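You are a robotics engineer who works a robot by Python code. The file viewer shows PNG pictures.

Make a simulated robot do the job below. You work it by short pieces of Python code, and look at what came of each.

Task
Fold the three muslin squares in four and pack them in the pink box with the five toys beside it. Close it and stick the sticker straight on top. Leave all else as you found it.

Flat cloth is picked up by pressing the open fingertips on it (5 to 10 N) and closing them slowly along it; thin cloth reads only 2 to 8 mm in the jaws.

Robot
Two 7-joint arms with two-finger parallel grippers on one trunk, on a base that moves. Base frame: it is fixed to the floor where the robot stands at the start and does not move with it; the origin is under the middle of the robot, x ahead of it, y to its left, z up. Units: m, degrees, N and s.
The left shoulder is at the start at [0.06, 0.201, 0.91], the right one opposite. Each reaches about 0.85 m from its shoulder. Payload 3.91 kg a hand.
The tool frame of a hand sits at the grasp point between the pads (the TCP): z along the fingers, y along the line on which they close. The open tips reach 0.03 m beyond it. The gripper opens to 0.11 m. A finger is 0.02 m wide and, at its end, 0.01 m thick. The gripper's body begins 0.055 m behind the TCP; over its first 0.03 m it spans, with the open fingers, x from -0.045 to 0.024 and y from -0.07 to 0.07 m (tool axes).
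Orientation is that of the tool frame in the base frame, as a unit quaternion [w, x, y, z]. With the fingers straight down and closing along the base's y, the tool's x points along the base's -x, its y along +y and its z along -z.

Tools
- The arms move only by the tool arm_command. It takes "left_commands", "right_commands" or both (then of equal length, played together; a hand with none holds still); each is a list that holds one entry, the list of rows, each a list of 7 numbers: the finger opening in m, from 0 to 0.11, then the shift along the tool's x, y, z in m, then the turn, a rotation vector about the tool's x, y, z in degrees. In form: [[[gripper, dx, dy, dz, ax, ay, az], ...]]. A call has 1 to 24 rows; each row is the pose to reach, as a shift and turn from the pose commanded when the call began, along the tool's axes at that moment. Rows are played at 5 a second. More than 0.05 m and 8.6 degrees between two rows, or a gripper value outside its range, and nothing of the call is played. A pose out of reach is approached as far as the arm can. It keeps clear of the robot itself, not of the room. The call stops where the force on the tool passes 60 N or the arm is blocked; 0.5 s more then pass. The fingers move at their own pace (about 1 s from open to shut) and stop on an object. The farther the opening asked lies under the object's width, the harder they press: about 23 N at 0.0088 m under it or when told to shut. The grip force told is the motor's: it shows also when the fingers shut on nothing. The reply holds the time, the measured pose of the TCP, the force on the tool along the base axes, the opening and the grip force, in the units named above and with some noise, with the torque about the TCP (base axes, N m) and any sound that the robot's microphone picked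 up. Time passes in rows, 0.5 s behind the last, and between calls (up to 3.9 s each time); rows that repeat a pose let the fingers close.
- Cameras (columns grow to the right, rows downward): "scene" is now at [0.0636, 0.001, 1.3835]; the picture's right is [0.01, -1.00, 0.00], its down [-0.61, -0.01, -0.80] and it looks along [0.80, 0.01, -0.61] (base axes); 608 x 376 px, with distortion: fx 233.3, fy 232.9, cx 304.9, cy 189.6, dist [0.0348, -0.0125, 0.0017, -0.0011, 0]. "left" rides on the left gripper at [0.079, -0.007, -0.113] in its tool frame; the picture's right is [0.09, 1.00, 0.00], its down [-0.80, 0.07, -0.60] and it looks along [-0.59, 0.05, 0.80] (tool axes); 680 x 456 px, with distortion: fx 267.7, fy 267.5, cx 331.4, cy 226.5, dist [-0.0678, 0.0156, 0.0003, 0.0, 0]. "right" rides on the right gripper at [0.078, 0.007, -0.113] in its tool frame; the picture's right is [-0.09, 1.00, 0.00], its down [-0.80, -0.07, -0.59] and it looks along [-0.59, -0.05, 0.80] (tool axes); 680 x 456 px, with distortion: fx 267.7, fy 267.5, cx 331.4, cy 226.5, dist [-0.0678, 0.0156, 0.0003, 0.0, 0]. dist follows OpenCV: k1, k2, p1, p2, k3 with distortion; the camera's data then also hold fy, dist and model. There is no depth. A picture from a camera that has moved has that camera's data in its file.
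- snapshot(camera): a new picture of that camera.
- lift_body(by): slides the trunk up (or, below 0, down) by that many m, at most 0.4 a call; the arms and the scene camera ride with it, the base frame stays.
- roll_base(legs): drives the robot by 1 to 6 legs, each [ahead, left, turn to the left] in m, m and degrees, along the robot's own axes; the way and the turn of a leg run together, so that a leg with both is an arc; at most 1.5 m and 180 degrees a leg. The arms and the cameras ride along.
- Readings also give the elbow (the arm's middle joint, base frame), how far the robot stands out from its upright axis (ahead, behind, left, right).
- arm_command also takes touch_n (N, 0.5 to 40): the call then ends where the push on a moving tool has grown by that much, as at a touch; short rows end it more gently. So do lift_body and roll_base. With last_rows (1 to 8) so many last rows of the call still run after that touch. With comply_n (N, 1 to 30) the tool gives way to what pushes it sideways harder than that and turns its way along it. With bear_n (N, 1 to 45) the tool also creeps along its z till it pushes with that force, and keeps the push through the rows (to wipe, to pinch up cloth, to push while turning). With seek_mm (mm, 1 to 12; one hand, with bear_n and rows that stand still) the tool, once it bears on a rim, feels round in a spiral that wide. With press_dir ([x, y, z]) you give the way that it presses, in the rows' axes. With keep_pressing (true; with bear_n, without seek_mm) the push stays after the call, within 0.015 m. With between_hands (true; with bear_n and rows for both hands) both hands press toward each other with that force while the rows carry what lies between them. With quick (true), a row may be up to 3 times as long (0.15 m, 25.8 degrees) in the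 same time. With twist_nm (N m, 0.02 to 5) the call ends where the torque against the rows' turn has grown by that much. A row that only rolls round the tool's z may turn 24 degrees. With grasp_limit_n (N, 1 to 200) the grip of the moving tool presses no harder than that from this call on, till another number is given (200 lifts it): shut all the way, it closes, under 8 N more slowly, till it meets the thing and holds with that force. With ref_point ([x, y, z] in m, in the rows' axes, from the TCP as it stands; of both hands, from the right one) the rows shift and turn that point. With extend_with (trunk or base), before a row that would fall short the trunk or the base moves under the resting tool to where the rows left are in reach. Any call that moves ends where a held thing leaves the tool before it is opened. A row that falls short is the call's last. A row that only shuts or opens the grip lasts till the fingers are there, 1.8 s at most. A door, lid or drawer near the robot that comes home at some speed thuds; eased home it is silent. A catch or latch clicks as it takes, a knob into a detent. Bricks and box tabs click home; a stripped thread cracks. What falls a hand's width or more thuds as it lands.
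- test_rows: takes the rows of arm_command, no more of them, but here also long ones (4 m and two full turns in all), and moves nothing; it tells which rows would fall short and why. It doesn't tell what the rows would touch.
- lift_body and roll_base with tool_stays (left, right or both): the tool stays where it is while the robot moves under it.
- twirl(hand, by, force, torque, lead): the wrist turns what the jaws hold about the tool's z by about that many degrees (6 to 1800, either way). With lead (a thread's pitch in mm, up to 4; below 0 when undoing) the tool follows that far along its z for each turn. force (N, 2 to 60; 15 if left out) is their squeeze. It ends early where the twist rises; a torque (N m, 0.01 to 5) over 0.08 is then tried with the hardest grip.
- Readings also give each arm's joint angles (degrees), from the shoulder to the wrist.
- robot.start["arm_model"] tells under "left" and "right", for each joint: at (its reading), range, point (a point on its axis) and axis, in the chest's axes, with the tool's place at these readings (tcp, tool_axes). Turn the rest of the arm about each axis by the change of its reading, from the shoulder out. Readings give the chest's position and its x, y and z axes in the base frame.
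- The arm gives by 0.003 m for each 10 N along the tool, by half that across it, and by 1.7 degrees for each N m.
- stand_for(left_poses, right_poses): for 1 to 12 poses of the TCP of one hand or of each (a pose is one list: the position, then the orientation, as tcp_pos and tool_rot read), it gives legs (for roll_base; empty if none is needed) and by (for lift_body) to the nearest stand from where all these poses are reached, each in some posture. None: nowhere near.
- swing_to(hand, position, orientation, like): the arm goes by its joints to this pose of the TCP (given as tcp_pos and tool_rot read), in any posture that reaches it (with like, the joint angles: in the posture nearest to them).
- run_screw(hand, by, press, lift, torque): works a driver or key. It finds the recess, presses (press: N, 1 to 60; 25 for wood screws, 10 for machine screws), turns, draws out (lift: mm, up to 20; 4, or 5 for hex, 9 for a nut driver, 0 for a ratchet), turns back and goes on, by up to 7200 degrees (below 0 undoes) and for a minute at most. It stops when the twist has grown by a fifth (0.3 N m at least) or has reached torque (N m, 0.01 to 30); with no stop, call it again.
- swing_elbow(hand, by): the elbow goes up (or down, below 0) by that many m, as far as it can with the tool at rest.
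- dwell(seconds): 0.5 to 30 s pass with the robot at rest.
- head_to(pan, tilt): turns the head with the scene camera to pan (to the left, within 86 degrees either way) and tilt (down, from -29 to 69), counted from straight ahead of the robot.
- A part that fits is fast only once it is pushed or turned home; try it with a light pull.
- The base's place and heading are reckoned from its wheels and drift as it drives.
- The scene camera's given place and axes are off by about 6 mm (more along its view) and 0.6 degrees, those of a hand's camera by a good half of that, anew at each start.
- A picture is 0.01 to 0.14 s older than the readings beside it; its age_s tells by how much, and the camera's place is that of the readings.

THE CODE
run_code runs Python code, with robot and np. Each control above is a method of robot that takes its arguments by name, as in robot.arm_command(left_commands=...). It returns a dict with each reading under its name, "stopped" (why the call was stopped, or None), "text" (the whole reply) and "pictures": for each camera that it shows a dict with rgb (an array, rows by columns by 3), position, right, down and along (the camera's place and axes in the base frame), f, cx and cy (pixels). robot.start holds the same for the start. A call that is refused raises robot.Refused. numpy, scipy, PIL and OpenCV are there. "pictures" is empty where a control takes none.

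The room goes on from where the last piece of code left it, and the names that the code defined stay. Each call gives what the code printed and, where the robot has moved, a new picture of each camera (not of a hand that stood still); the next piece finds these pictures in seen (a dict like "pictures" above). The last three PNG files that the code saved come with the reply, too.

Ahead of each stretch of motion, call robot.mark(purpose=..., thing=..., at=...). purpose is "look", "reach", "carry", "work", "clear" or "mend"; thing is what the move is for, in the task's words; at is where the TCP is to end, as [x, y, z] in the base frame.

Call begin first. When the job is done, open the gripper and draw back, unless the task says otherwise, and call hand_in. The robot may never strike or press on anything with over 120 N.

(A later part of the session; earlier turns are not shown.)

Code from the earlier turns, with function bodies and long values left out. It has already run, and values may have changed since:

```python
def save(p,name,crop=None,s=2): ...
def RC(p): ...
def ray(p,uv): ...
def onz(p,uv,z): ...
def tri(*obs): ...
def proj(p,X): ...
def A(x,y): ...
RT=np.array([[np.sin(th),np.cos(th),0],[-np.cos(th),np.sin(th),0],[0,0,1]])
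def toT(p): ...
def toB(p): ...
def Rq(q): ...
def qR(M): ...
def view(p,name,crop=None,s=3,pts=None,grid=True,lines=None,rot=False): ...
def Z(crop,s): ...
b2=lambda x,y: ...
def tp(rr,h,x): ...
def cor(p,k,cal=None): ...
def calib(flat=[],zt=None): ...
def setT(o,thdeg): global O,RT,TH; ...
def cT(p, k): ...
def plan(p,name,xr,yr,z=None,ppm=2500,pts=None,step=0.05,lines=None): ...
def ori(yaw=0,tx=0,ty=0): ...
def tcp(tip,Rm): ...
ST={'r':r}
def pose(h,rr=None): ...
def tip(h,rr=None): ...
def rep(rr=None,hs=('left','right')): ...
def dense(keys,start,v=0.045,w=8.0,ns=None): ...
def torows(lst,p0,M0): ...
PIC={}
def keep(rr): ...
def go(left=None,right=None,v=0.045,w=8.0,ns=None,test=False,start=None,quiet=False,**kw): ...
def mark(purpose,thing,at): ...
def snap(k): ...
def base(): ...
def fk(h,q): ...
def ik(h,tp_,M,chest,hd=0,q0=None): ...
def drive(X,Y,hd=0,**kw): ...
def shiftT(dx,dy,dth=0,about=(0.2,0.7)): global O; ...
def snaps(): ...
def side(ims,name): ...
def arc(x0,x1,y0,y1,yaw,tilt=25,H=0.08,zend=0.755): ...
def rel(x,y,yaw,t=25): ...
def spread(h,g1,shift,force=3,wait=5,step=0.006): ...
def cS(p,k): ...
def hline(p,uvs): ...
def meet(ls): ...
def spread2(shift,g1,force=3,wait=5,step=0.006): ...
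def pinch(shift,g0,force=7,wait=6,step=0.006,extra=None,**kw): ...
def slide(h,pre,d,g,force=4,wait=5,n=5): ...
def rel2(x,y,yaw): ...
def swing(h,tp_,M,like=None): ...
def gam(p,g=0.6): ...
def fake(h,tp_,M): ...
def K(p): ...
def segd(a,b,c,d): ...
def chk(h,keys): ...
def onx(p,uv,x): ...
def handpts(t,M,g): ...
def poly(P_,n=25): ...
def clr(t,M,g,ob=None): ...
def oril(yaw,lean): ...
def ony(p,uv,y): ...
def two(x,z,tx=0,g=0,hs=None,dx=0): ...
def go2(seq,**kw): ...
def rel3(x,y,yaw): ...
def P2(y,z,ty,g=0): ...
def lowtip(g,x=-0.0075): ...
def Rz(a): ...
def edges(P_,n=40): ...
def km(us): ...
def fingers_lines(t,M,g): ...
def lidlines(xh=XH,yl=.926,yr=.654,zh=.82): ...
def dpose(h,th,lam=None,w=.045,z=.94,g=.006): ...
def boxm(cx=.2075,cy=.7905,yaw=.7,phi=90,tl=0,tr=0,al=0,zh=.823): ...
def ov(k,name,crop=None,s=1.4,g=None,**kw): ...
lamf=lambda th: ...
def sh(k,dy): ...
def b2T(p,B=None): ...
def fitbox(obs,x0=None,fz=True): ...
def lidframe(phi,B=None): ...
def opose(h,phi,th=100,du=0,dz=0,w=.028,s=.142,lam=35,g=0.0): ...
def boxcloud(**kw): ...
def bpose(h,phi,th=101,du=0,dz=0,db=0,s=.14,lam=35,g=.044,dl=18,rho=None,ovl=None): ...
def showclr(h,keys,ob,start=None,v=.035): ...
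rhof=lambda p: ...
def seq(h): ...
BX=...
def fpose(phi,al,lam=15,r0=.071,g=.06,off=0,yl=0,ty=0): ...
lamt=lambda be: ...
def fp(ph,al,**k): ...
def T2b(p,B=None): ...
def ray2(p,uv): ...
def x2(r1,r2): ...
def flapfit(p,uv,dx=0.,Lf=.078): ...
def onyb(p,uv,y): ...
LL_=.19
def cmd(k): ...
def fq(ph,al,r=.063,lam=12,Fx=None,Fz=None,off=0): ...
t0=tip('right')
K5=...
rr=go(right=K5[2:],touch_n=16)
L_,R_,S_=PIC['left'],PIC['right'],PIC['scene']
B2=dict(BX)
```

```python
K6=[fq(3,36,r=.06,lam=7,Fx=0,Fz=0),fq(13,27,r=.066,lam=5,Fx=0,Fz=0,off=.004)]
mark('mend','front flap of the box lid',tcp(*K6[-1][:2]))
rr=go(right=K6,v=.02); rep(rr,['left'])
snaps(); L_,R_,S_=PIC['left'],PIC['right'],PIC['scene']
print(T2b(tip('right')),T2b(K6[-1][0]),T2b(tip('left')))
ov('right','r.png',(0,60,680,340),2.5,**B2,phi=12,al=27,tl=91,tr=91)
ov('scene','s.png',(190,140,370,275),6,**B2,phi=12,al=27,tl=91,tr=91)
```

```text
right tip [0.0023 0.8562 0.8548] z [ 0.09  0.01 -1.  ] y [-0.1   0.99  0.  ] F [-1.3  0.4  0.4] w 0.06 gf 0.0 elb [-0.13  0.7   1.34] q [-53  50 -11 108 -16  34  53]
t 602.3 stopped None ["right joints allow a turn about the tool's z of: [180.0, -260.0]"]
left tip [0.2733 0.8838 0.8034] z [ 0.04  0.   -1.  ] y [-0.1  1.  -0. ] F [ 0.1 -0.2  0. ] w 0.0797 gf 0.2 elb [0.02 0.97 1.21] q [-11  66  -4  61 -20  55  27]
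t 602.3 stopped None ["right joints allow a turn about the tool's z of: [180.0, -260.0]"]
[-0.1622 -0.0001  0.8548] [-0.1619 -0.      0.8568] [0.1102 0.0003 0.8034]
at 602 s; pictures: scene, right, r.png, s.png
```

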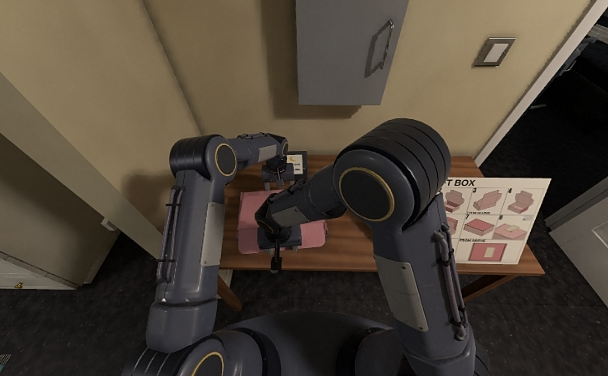

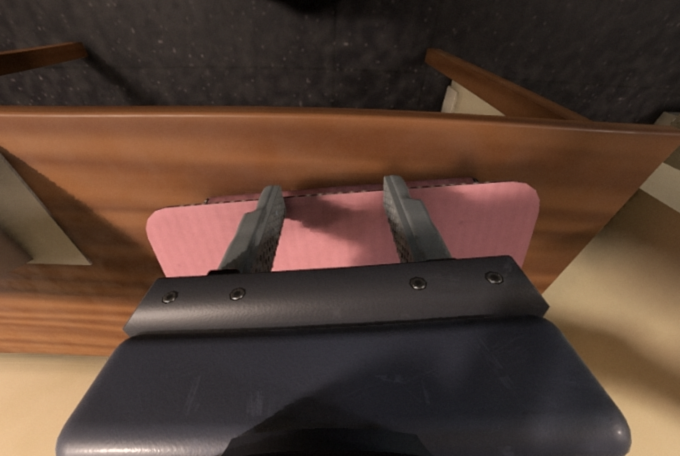

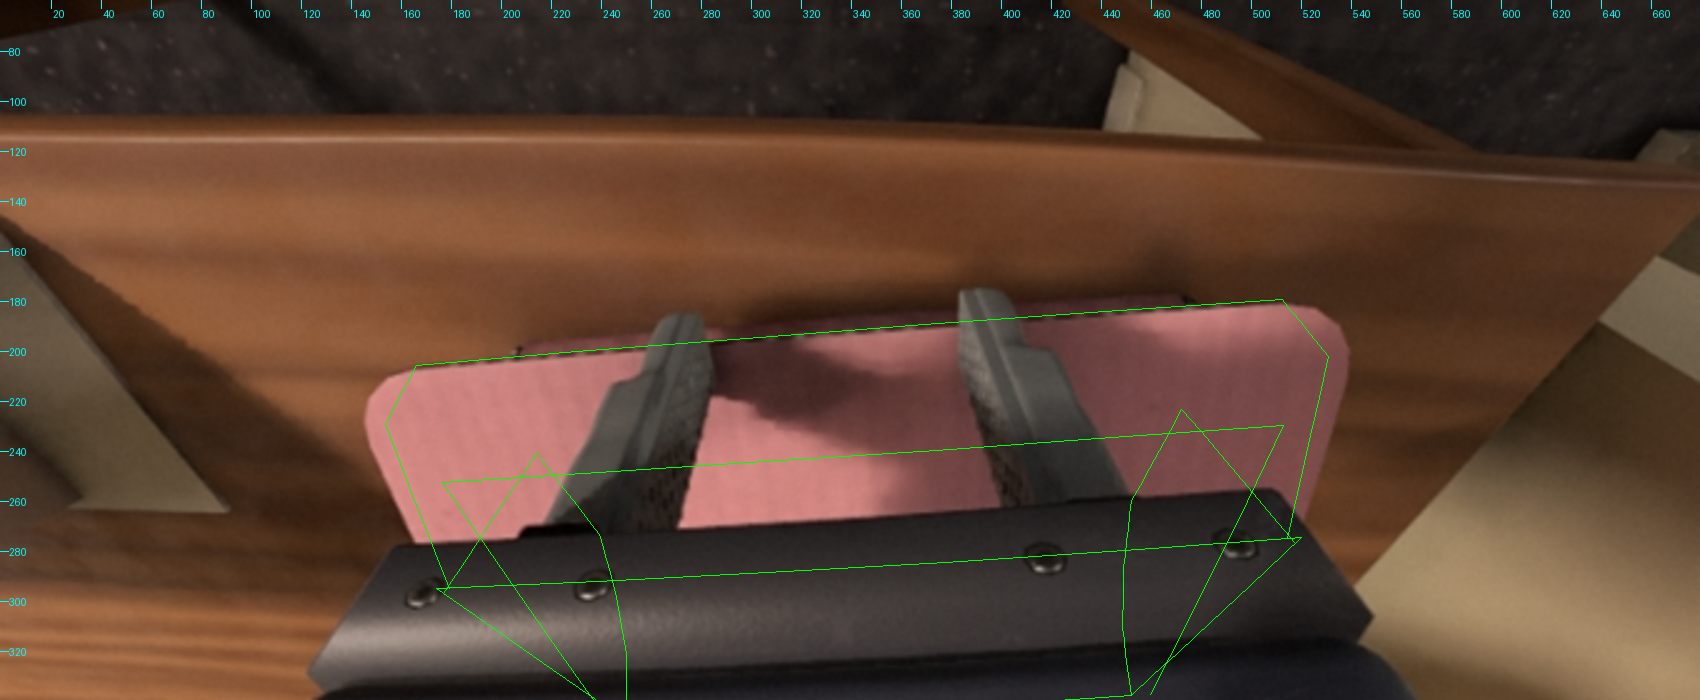

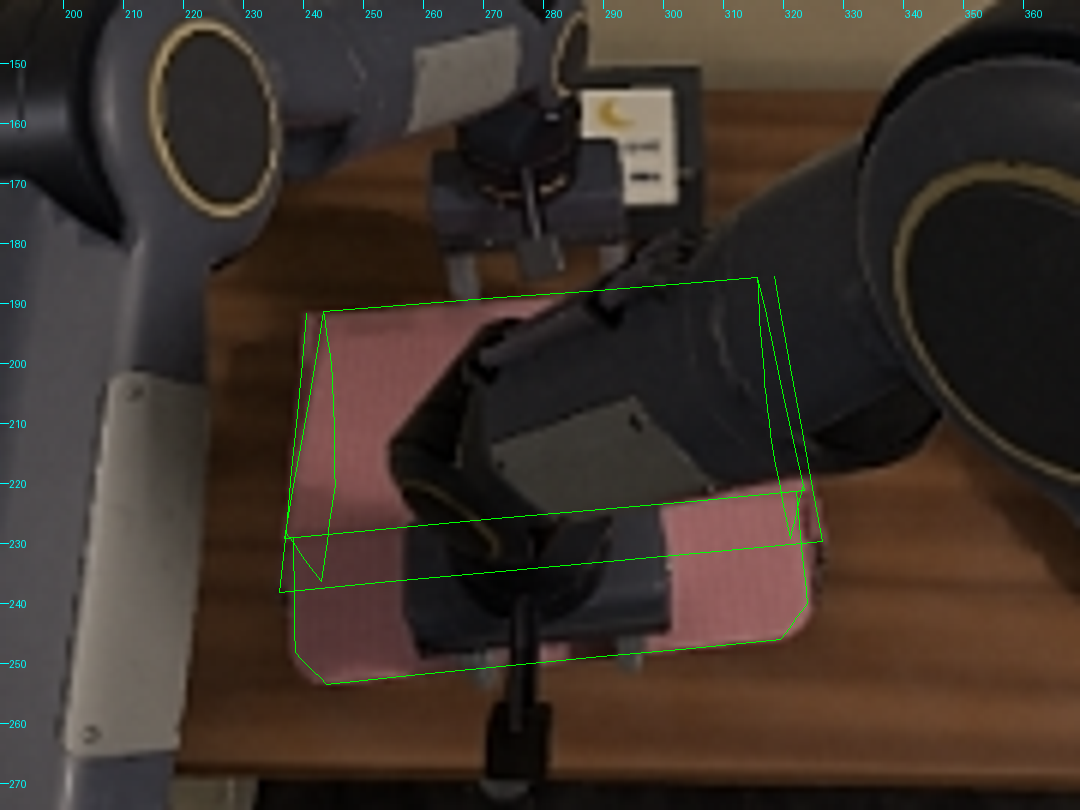

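```python
for u,y in[((522,265),.133),((532,232),.1327),((539,205),.132),((147,235),-.132),((156,256),-.1325),((165,275),-.133)]: print(u,onyb(R_,u,y))
print('back corners',[T2b(onz(L_,u,.8245)).round(4) for u in[(41,171),(586,214)]])
B2=dict(BX); B2['cx']+=.005*np.cos(np.radians(BX['yaw'])); B2['cy']+=.005*np.sin(np.radians(BX['yaw']))
side([ov('right','r.png',(100,120,600,320),1.9,**B2,phi=ph,al=al,tl=91,tr=91) for ph,al in[(14,29),(16,37)]],'lr.png')
view(L_,'l.png',None,1.5)
```

```text
(522, 265) [-0.0952  0.133   0.865 ]
(532, 232) [-0.1225  0.1327  0.8589]
(539, 205) [-0.1422  0.132   0.8543]
(147, 235) [-0.1409 -0.132   0.855 ]
(156, 256) [-0.1238 -0.1325  0.8591]
(165, 275) [-0.1064 -0.133   0.8627]
back corners [array([ 0.1003, -0.1479,  0.8245]), array([0.1024, 0.148 , 0.8245])]
at 602 s; pictures: r.png, lr.png, l.png
```

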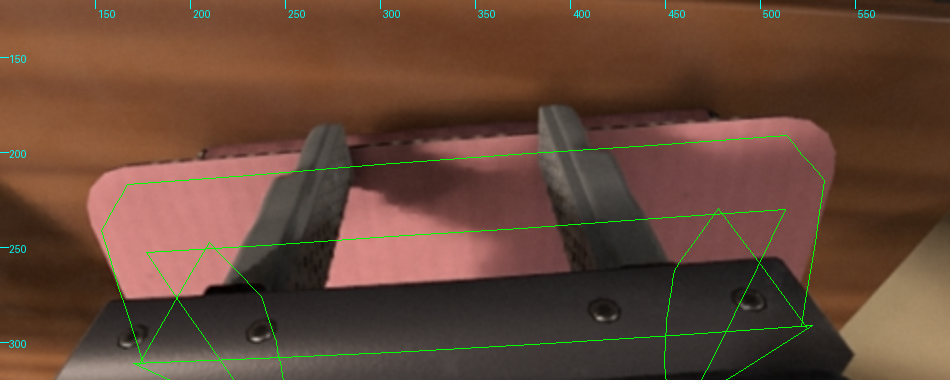

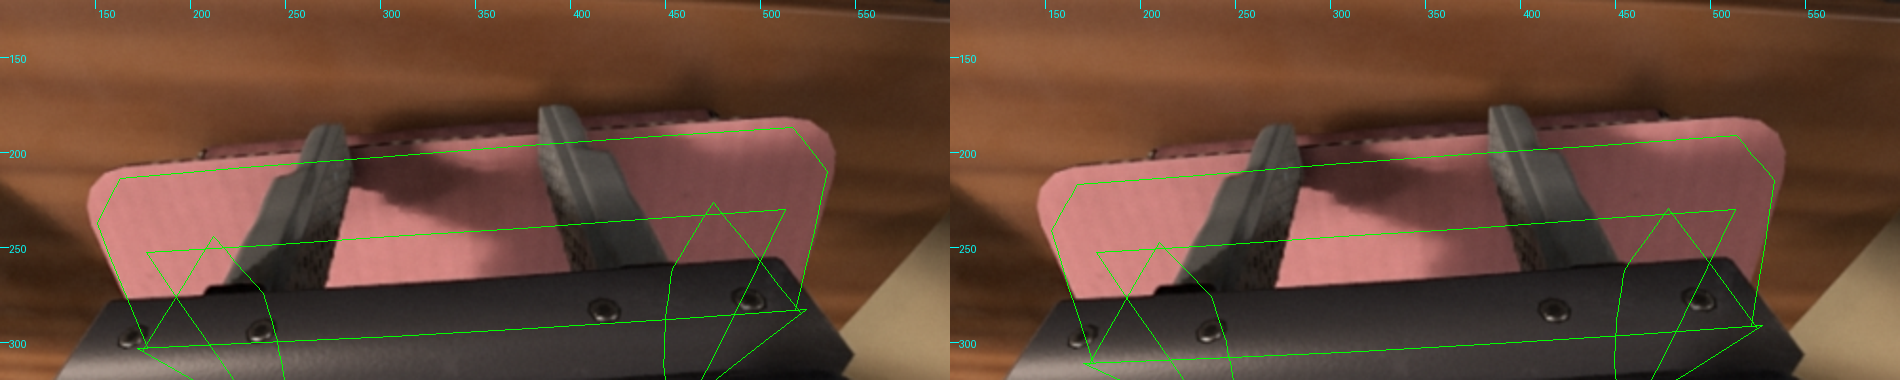

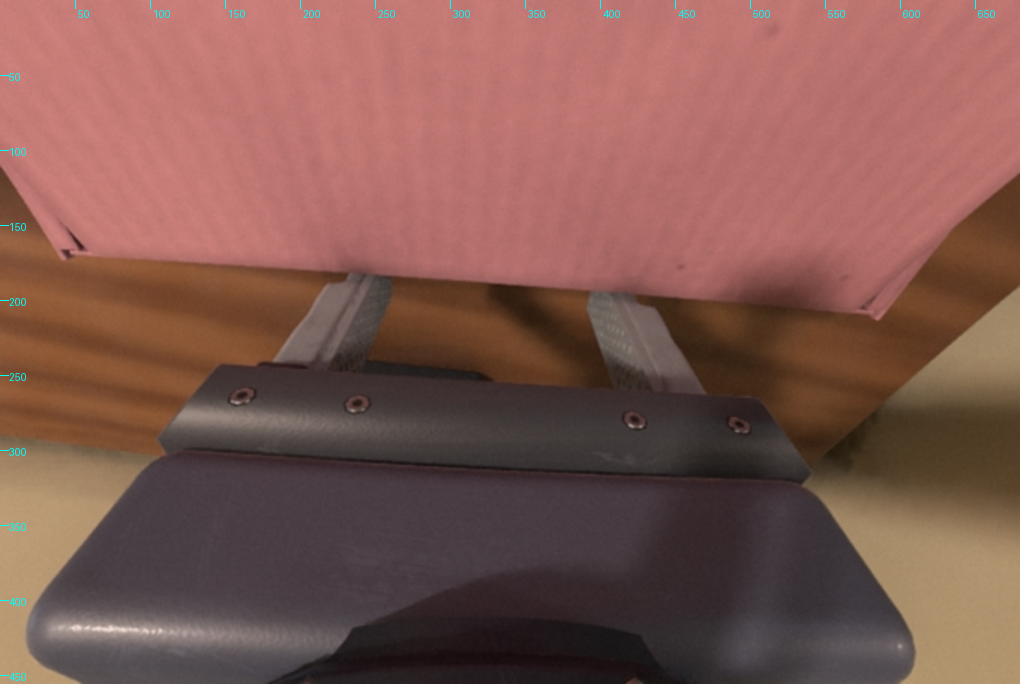

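```python
def fq(ph,al,r=.067,lam=10,Fx=6.,Fz=0.,off=0,dx0=.005):
    H,es,en,ey=lidframe(ph); a=np.radians(al); ef=es*np.cos(a)+en*np.sin(a); nf=-es*np.sin(a)+en*np.cos(a)
    M=Rz(BX['yaw'])@ori(0,lam)
    t=H+es*LL_-nf*(.0028+off)+ef*r+.01*M[:,0]
    return (t+Rz(BX['yaw'])@[dx0+.0008*Fx,0,-.0003*Fz],M,.06)
K7=[fq(ph,al,r=r,lam=l,Fx=F) for ph,al,r,l,F in[(12.5,33,.067,5,1.5),(12,40,.067,5,3),(11.5,47,.066,6,4.8),(11.5,54,.066,7,6.2),(11.5,61,.065,8,6.7),(11.7,68,.065,9,6.7),(12.2,75,.064,10,6.6),(13,82,.064,11,6.5)]]
print([T2b(k[0])[[0,2]].round(3).tolist() for k in K7])
mark('work','front flap of the box lid',tcp(*K7[-1][:2]))
rr=go(right=K7,touch_n=14); rep(rr,['left'])
snaps(); L_,R_,S_=PIC['left'],PIC['right'],PIC['scene']
print(T2b(tip('right')),T2b(tip('left')))
B2=dict(BX); B2['cx']+=.007*np.cos(np.radians(BX['yaw'])); B2['cy']+=.007*np.sin(np.radians(BX['yaw']))
ov('right','r.png',(0,60,680,340),2.5,**B2,phi=13,al=82,tl=91,tr=91)
ov('scene','s.png',(190,140,370,275),6,**B2,phi=13,al=82,tl=91,tr=91)
```

```text
[[-0.157, 0.844], [-0.153, 0.834], [-0.147, 0.825], [-0.141, 0.819], [-0.134, 0.813], [-0.128, 0.809], [-0.121, 0.807], [-0.114, 0.807]]
right tip [0.0462 0.8608 0.8072] z [ 0.18  0.01 -0.98] y [-0.1   1.   -0.01] F [-10.2  -2.3   3.7] w 0.06 gf 0.1 elb [-0.11  0.74  1.3 ] q [-53  59 -15 103 -19  26  54]
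t 605.5 stopped None ["right joints allow a turn about the tool's z of: [180.0, -260.0]"]
left tip [0.2767 0.8844 0.8038] z [ 0.05  0.   -1.  ] y [-0.1  1.  -0. ] F [10.2  0.  -0.7] w 0.0799 gf 0.0 elb [0.02 0.97 1.21] q [-11  66  -4  61 -20  55  27]
t 605.5 stopped None ["right joints allow a turn about the tool's z of: [180.0, -260.0]"]
[-0.1181  0.0001  0.8072] [0.1136 0.0006 0.8038]
at 605 s; pictures: scene, right, r.png, s.png
```

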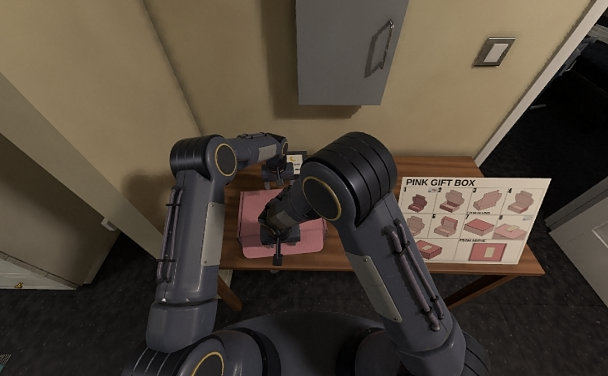

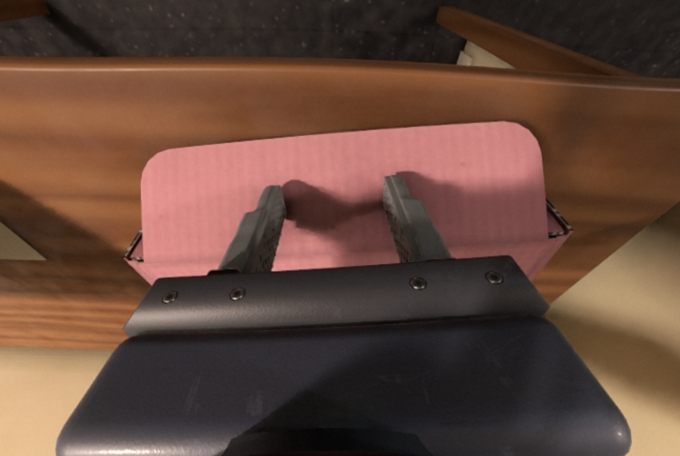

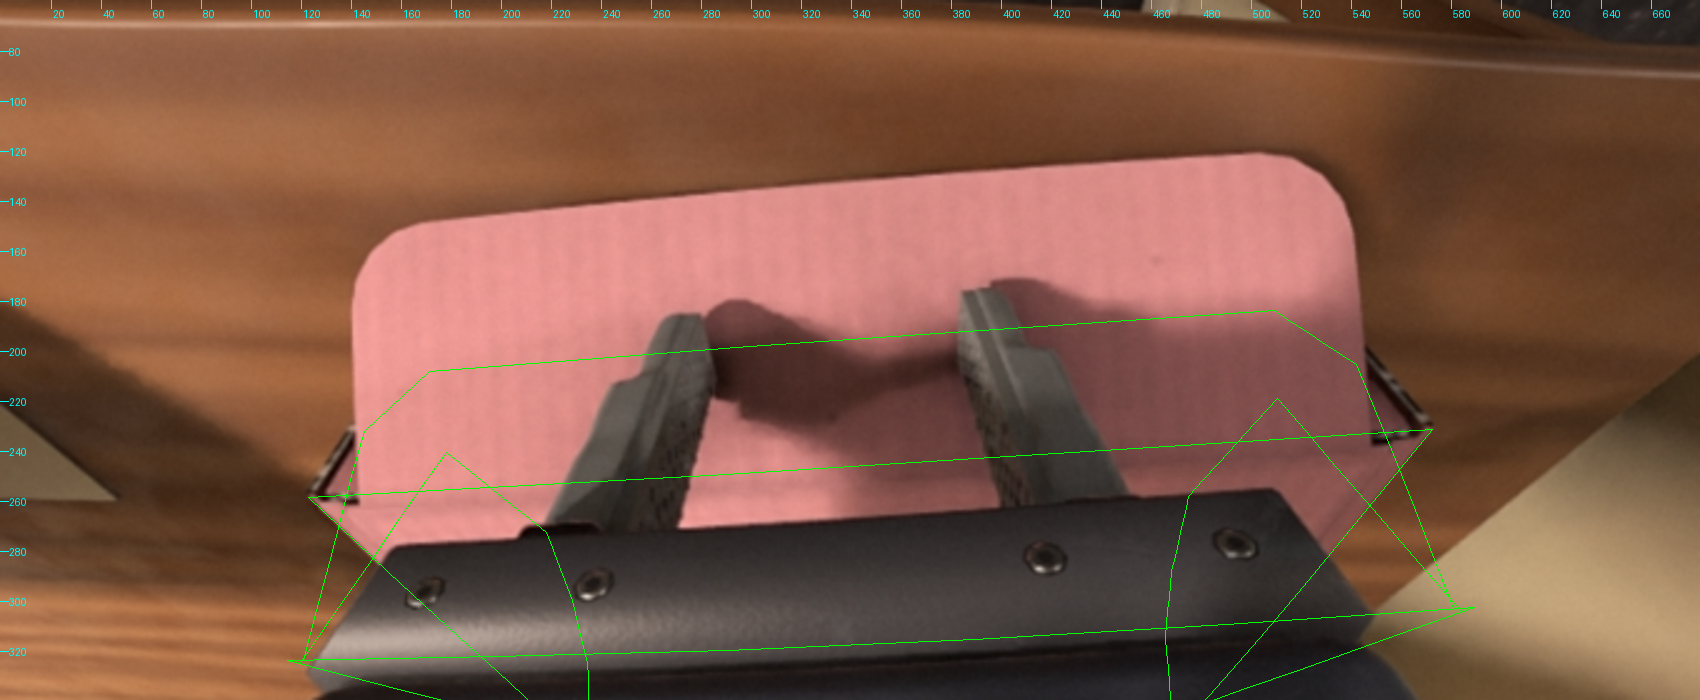

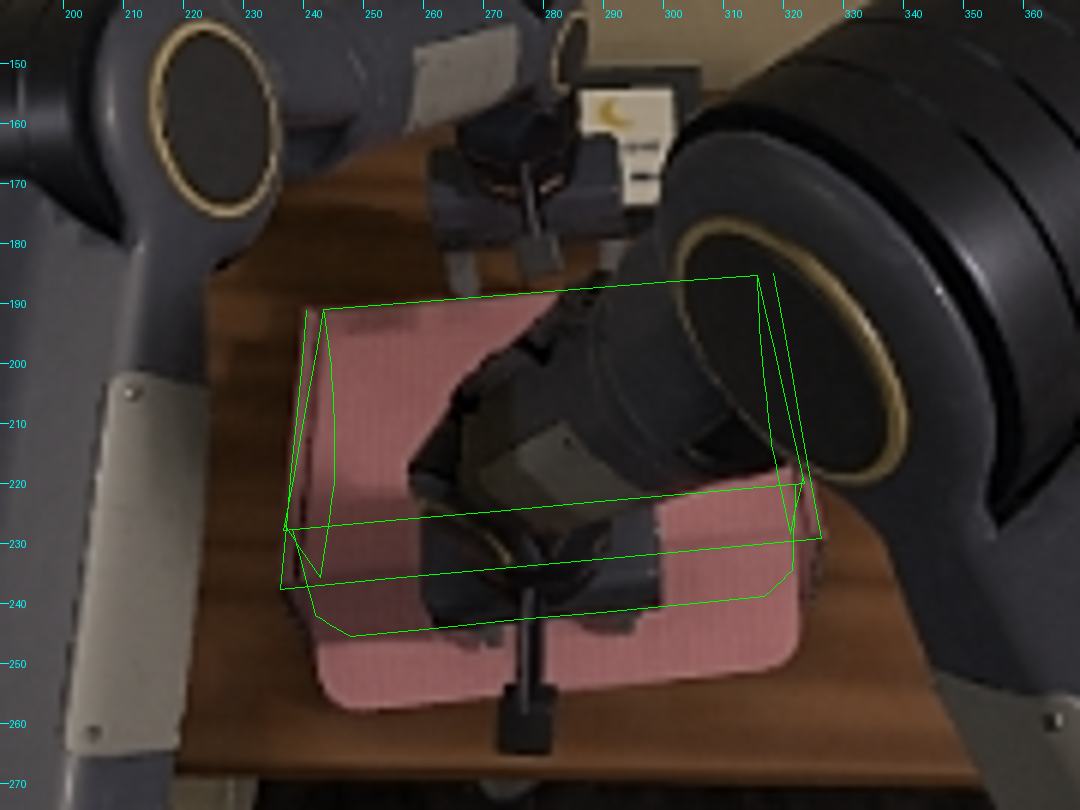

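```python
Mp=Rz(BX['yaw'])@ori(0,2)
K8=[(b2T([-.138,0,.845]),Rz(BX['yaw'])@ori(0,8),.06),(b2T([-.165,0,.862]),Rz(BX['yaw'])@ori(0,4),.06),(b2T([-.183,0,.856]),Mp,.06),(b2T([-.183,0,.836]),Mp,.06)]
mark('mend','front flap of the box lid',tcp(*K8[-1][:2]))
rr=go(right=K8,start={'right':cmd(K7[-1])},v=[.025,.025,.02,.015]); rep(rr,['left'])
snaps(); L_,R_,S_=PIC['left'],PIC['right'],PIC['scene']
print(T2b(tip('right')),T2b(tip('left')))
B2=dict(BX); B2['cx']+=.005*np.cos(np.radians(BX['yaw'])); B2['cy']+=.005*np.sin(np.radians(BX['yaw']))
ov('right','r.png',(0,60,680,340),2.5,**B2,phi=13,al=27,tl=91,tr=91)
ov('scene','s.png',(190,140,370,275),6,**B2,phi=13,al=27,tl=91,tr=91)
```

```text
right tip [-0.0184  0.8543  0.836 ] z [ 0.03  0.   -1.  ] y [-0.1  1.  -0. ] F [-0.8  0.  -0.5] w 0.06 gf 0.1 elb [-0.13  0.71  1.33] q [-53  52 -10 109 -14  34  53]
t 607.3 stopped None ["right joints allow a turn about the tool's z of: [180.0, -270.0]"]
left tip [0.2733 0.8838 0.8033] z [ 0.04  0.   -1.  ] y [-0.1  1.   0. ] F [ 0.6 -0.8  0. ] w 0.0797 gf 0.0 elb [0.02 0.97 1.21] q [-11  66  -4  61 -20  55  27]
t 607.3 stopped None ["right joints allow a turn about the tool's z of: [180.0, -270.0]"]
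[-0.1829  0.0001  0.836 ] [0.1102 0.0003 0.8033]
at 607 s; pictures: scene, right, r.png, s.png
```

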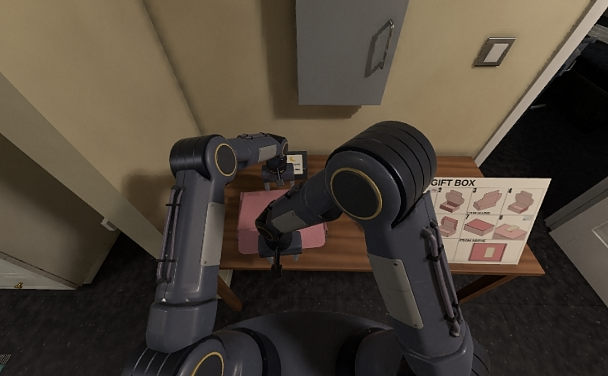

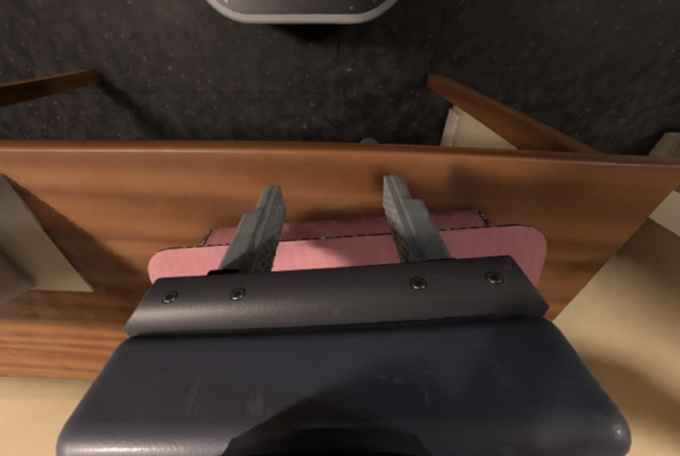

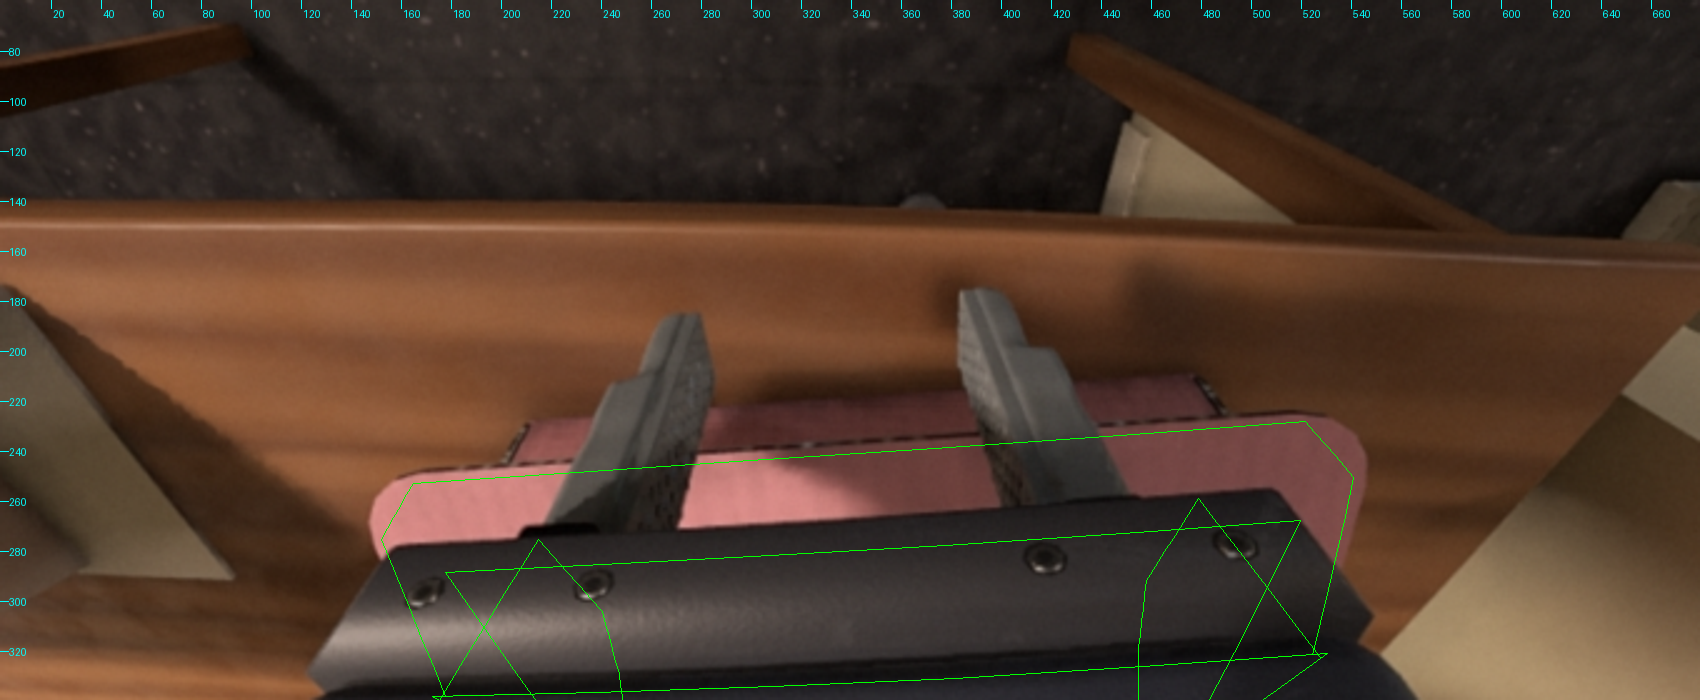

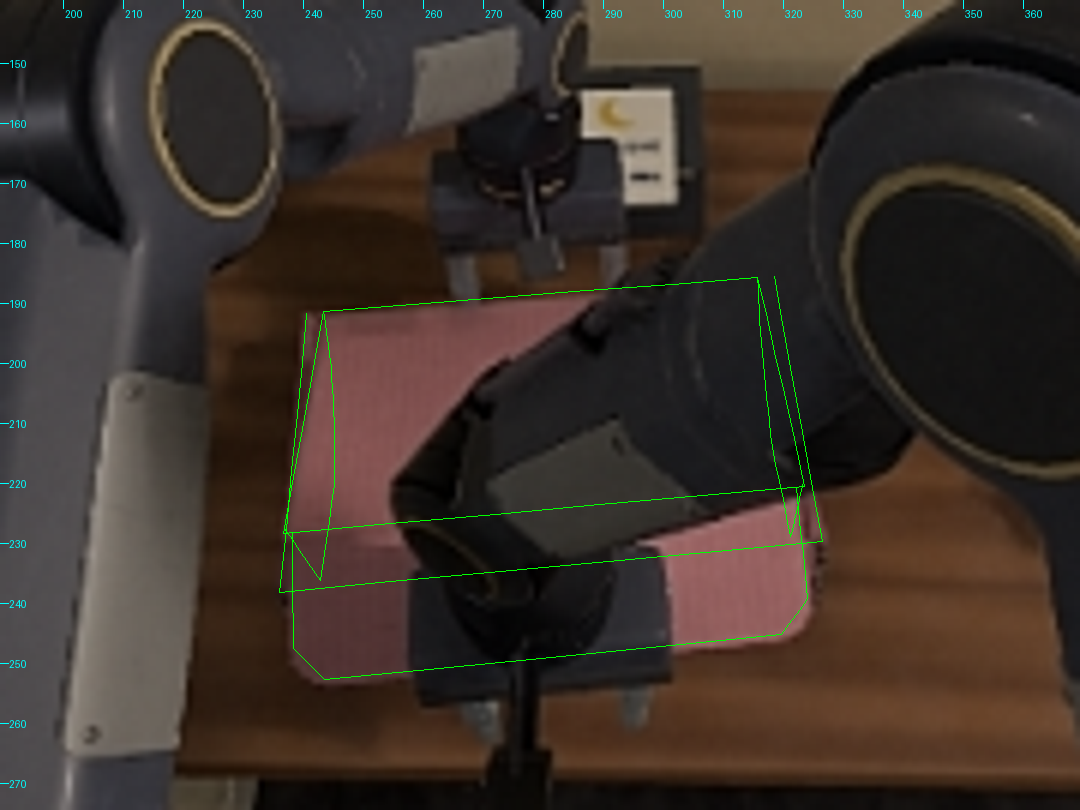

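```python
K9=[(b2T([x,0,.835]),Mp,.06) for x in np.linspace(-.183,-.087,9)[1:]]
mark('work','front flap of the box lid',tcp(*K9[-1][:2]))
rr=go(right=K9,touch_n=16); rep(rr,['left'])
snaps(); L_,R_,S_=PIC['left'],PIC['right'],PIC['scene']
print(T2b(tip('right')),T2b(tip('left')))
B2=dict(BX); B2['cx']+=.007*np.cos(np.radians(BX['yaw'])); B2['cy']+=.007*np.sin(np.radians(BX['yaw']))
ov('right','r.png',(0,60,680,340),2.5,**B2,phi=31,al=107,tl=91,tr=91)
ov('scene','s.png',(190,140,370,275),6,**B2,phi=31,al=107,tl=91,tr=91)
```

```text
right tip [0.0756 0.8642 0.8368] z [ 0.05  0.01 -1.  ] y [-0.1  1.   0. ] F [-8.4 -0.9  3.4] w 0.0602 gf 0.1 elb [-0.08  0.7   1.3 ] q [-44  58  -9  92 -14  42  44]
t 611.6 stopped None ["right joints allow a turn about the tool's z of: [180.0, -250.0]"]
left tip [0.2766 0.8848 0.8036] z [ 0.05  0.   -1.  ] y [-0.1  1.  -0. ] F [ 8.2  0.7 -1. ] w 0.0797 gf 0.0 elb [0.02 0.97 1.21] q [-11  66  -4  61 -20  55  27]
t 611.6 stopped None ["right joints allow a turn about the tool's z of: [180.0, -250.0]"]
[-0.0885  0.0005  0.8368] [0.1136 0.001  0.8036]
at 612 s; pictures: scene, right, r.png, s.png
```

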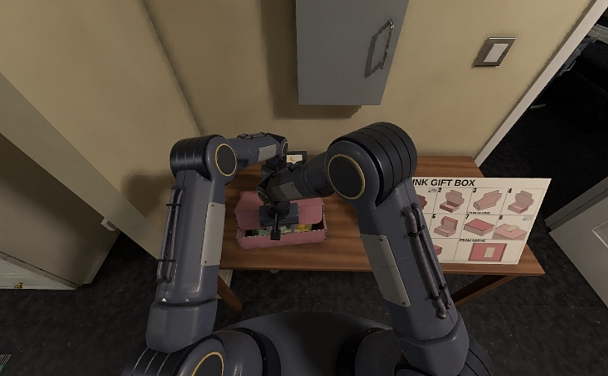

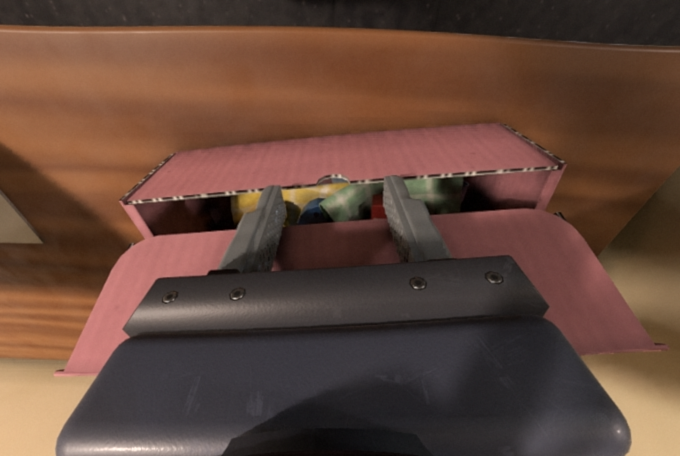

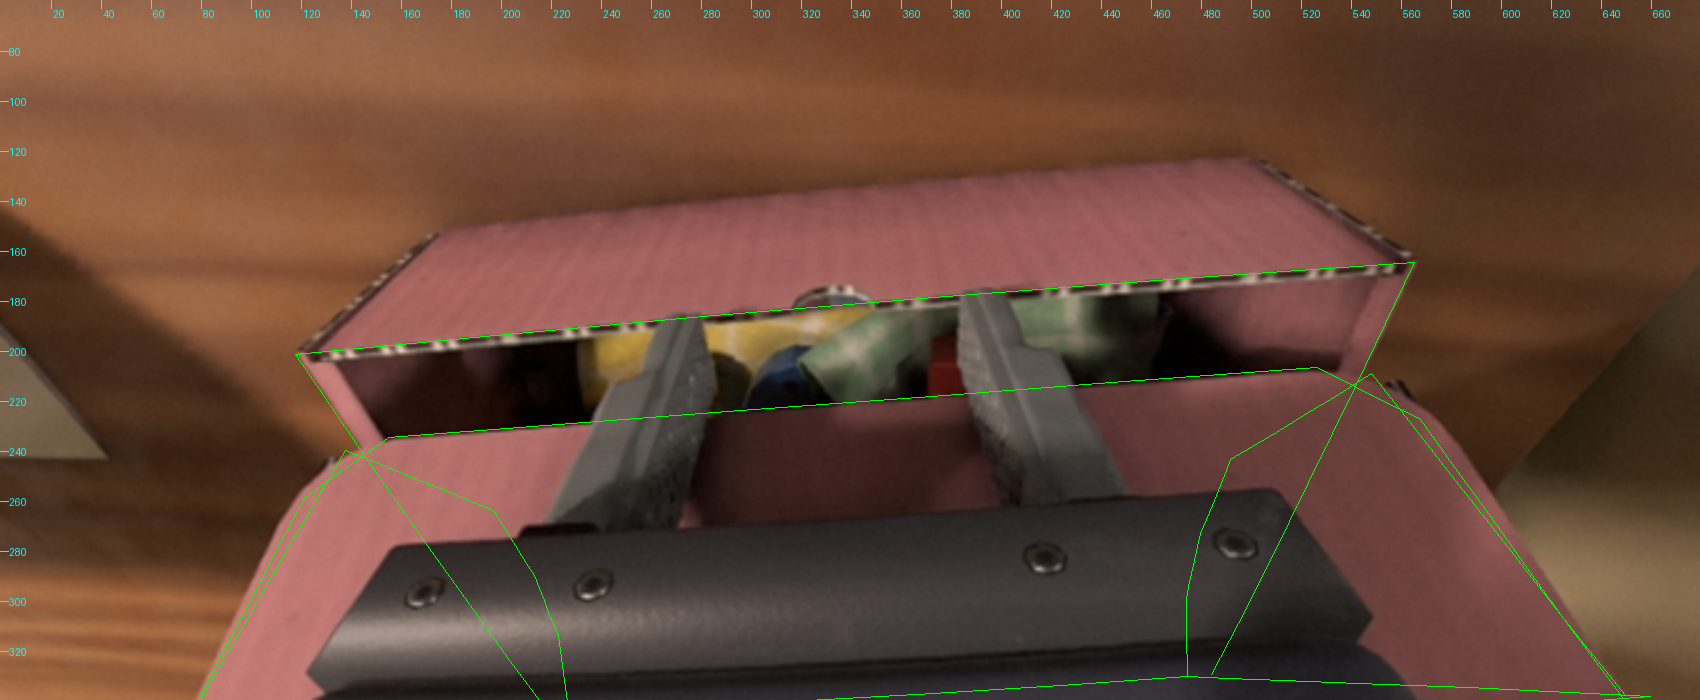

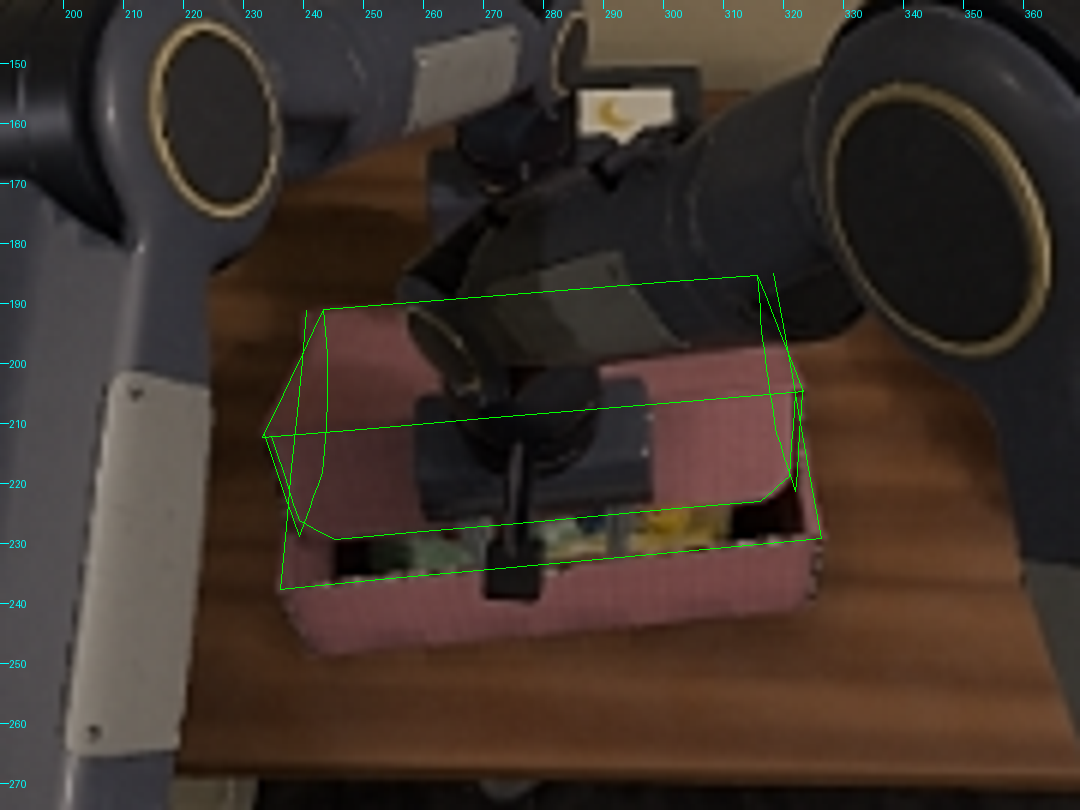

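```python
def ept(be,back=0): 
    b=np.radians(be); return (b2T([-.062-.079*np.cos(b)-.0115-back,0,.9225-.079*np.sin(b)-.009]),Mp,.06)
K10=[ept(60,-.003),ept(45,0),ept(30,.003),ept(20,.007),(b2T([-.15,0,.905]),Rz(BX['yaw'])@ori(0,5),.06),(b2T([-.128,0,.912]),Rz(BX['yaw'])@ori(0,7),.06)]
mark('work','front flap of the box lid',tcp(*K10[-1][:2]))
rr=go(right=K10,start={'right':cmd(K9[-1])},v=.025); rep(rr,['left'])
snaps(); L_,R_,S_=PIC['left'],PIC['right'],PIC['scene']
print(T2b(tip('right')),T2b(tip('left')))
B2=dict(BX); B2['cx']+=.005*np.cos(np.radians(BX['yaw'])); B2['cy']+=.005*np.sin(np.radians(BX['yaw']))
ov('right','r.png',(0,60,680,340),2.5,**B2,phi=31,al=53,tl=91,tr=91)
ov('scene','s.png',(190,140,370,275),6,**B2,phi=31,al=53,tl=91,tr=91)
```

```text
right tip [0.0367 0.8604 0.9117] z [ 0.12  0.02 -0.99] y [-0.1  1.   0. ] F [-0.6  0.1 -0.3] w 0.06 gf 0.1 elb [-0.14  0.68  1.35] q [-52  45 -11 101 -16  44  49]
t 614.0 stopped None ["right joints allow a turn about the tool's z of: [180.0, -260.0]"]
left tip [0.2736 0.8839 0.8037] z [ 0.04  0.   -1.  ] y [-0.1  1.  -0. ] F [ 0.4 -0.2 -0.1] w 0.0797 gf 0.1 elb [0.02 0.97 1.21] q [-11  66  -4  61 -20  55  27]
t 614.0 stopped None ["right joints allow a turn about the tool's z of: [180.0, -260.0]"]
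[-0.1276  0.0007  0.9117] [0.1105 0.0004 0.8037]
at 614 s; pictures: scene, right, r.png, s.png
```

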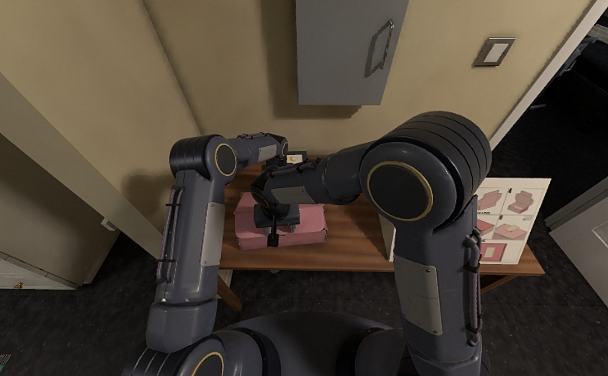

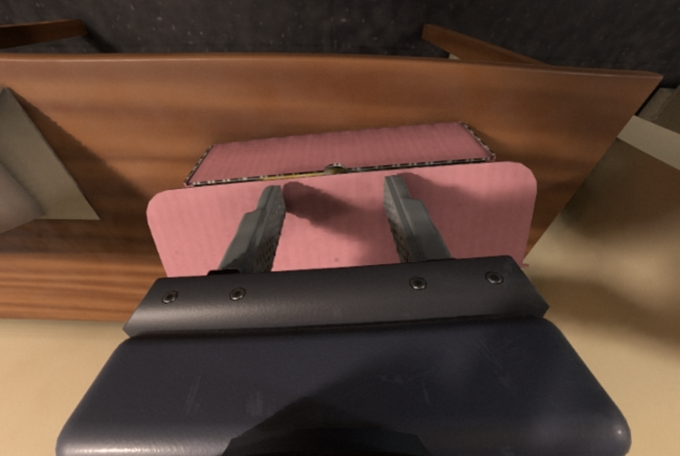

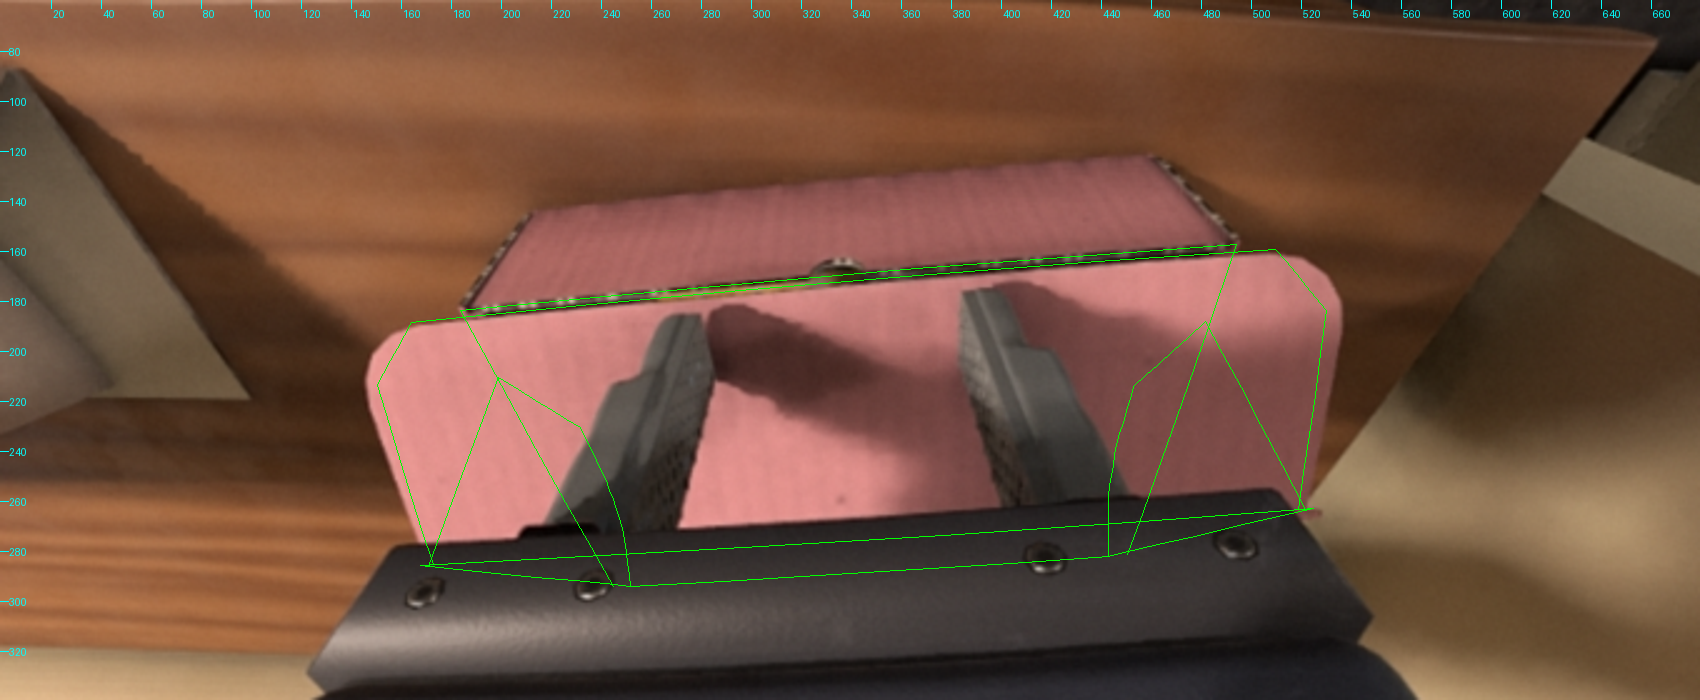

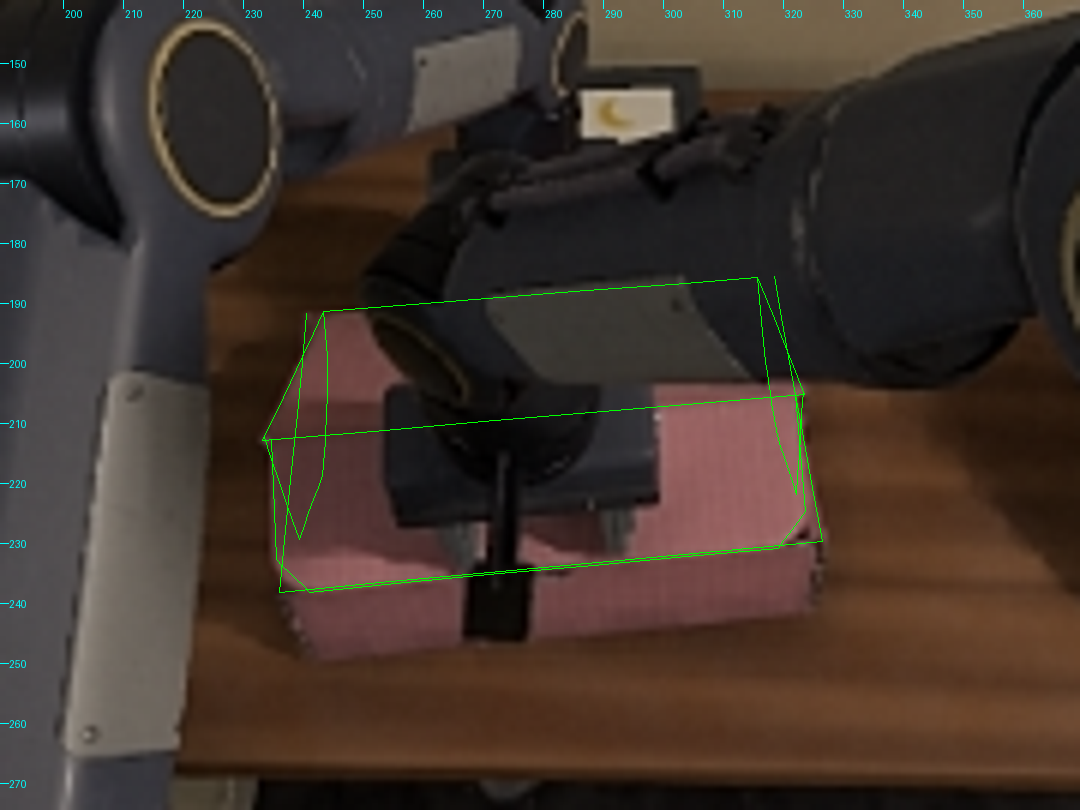

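```python
K11=[fq(ph,al,r=r,lam=l,Fx=F) for ph,al,r,l,F in[(31,55,.057,7,.3),(30.5,63,.057,8,1.8),(30,71,.056,9,3.5),(30,79,.056,10,5.2),(30,87,.055,11,6.8),(29.7,94,.055,12,8.3),(29.3,101,.054,12,9.7),(29,107,.054,12,10.7)]]
mark('work','front flap of the box lid',tcp(*K11[-1][:2]))
rr=go(right=K11,touch_n=20); rep(rr,['left'])
snaps(); L_,R_,S_=PIC['left'],PIC['right'],PIC['scene']
print(T2b(tip('right')),T2b(tip('left')))
B2=dict(BX); B2['cx']+=.008*np.cos(np.radians(BX['yaw'])); B2['cy']+=.008*np.sin(np.radians(BX['yaw']))
ov('right','r.png',(0,60,680,340),2.5,**B2,phi=29,al=107,tl=91,tr=91)
ov('scene','s.png',(190,140,370,275),6,**B2,phi=29,al=107,tl=91,tr=91)
```

```text
right tip [0.0718 0.8632 0.8661] z [ 0.2   0.01 -0.98] y [-0.11  0.99 -0.01] F [-4.2  0.8  0.7] w 0.0602 gf 0.7 elb [-0.12  0.71  1.33] q [-52  52 -14 100 -20  35  51]
t 617.5 stopped stopped in row 8 (right hand): the force on the tool changed by as much as was asked; the commanded pose now lies on the row's line, as far along as the tool got ["right joints allow a turn about the tool's z of: [180.0, -260.0]", "stopped in row 8 (right hand): the force on the tool changed by as much as was asked; the commanded pose now lies on the row's line, as far along as the tool got"]
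left tip [0.28   0.8857 0.8038] z [ 0.06  0.   -1.  ] y [-0.1   0.99 -0.  ] F [ 3.6 -0.1 -0.8] w 0.0799 gf 0.0 elb [0.02 0.97 1.21] q [-11  66  -4  61 -20  54  27]
t 617.5 stopped stopped in row 8 (right hand): the force on the tool changed by as much as was asked; the commanded pose now lies on the row's line, as far along as the tool got ["right joints allow a turn about the tool's z of: [180.0, -260.0]", "stopped in row 8 (right hand): the force on the tool changed by as much as was asked; the commanded pose now lies on the row's line, as far along as the tool got"]
[-0.0923 -0.      0.8661] [0.117  0.0015 0.8038]
at 617 s; pictures: scene, right, left, r.png, s.png
```

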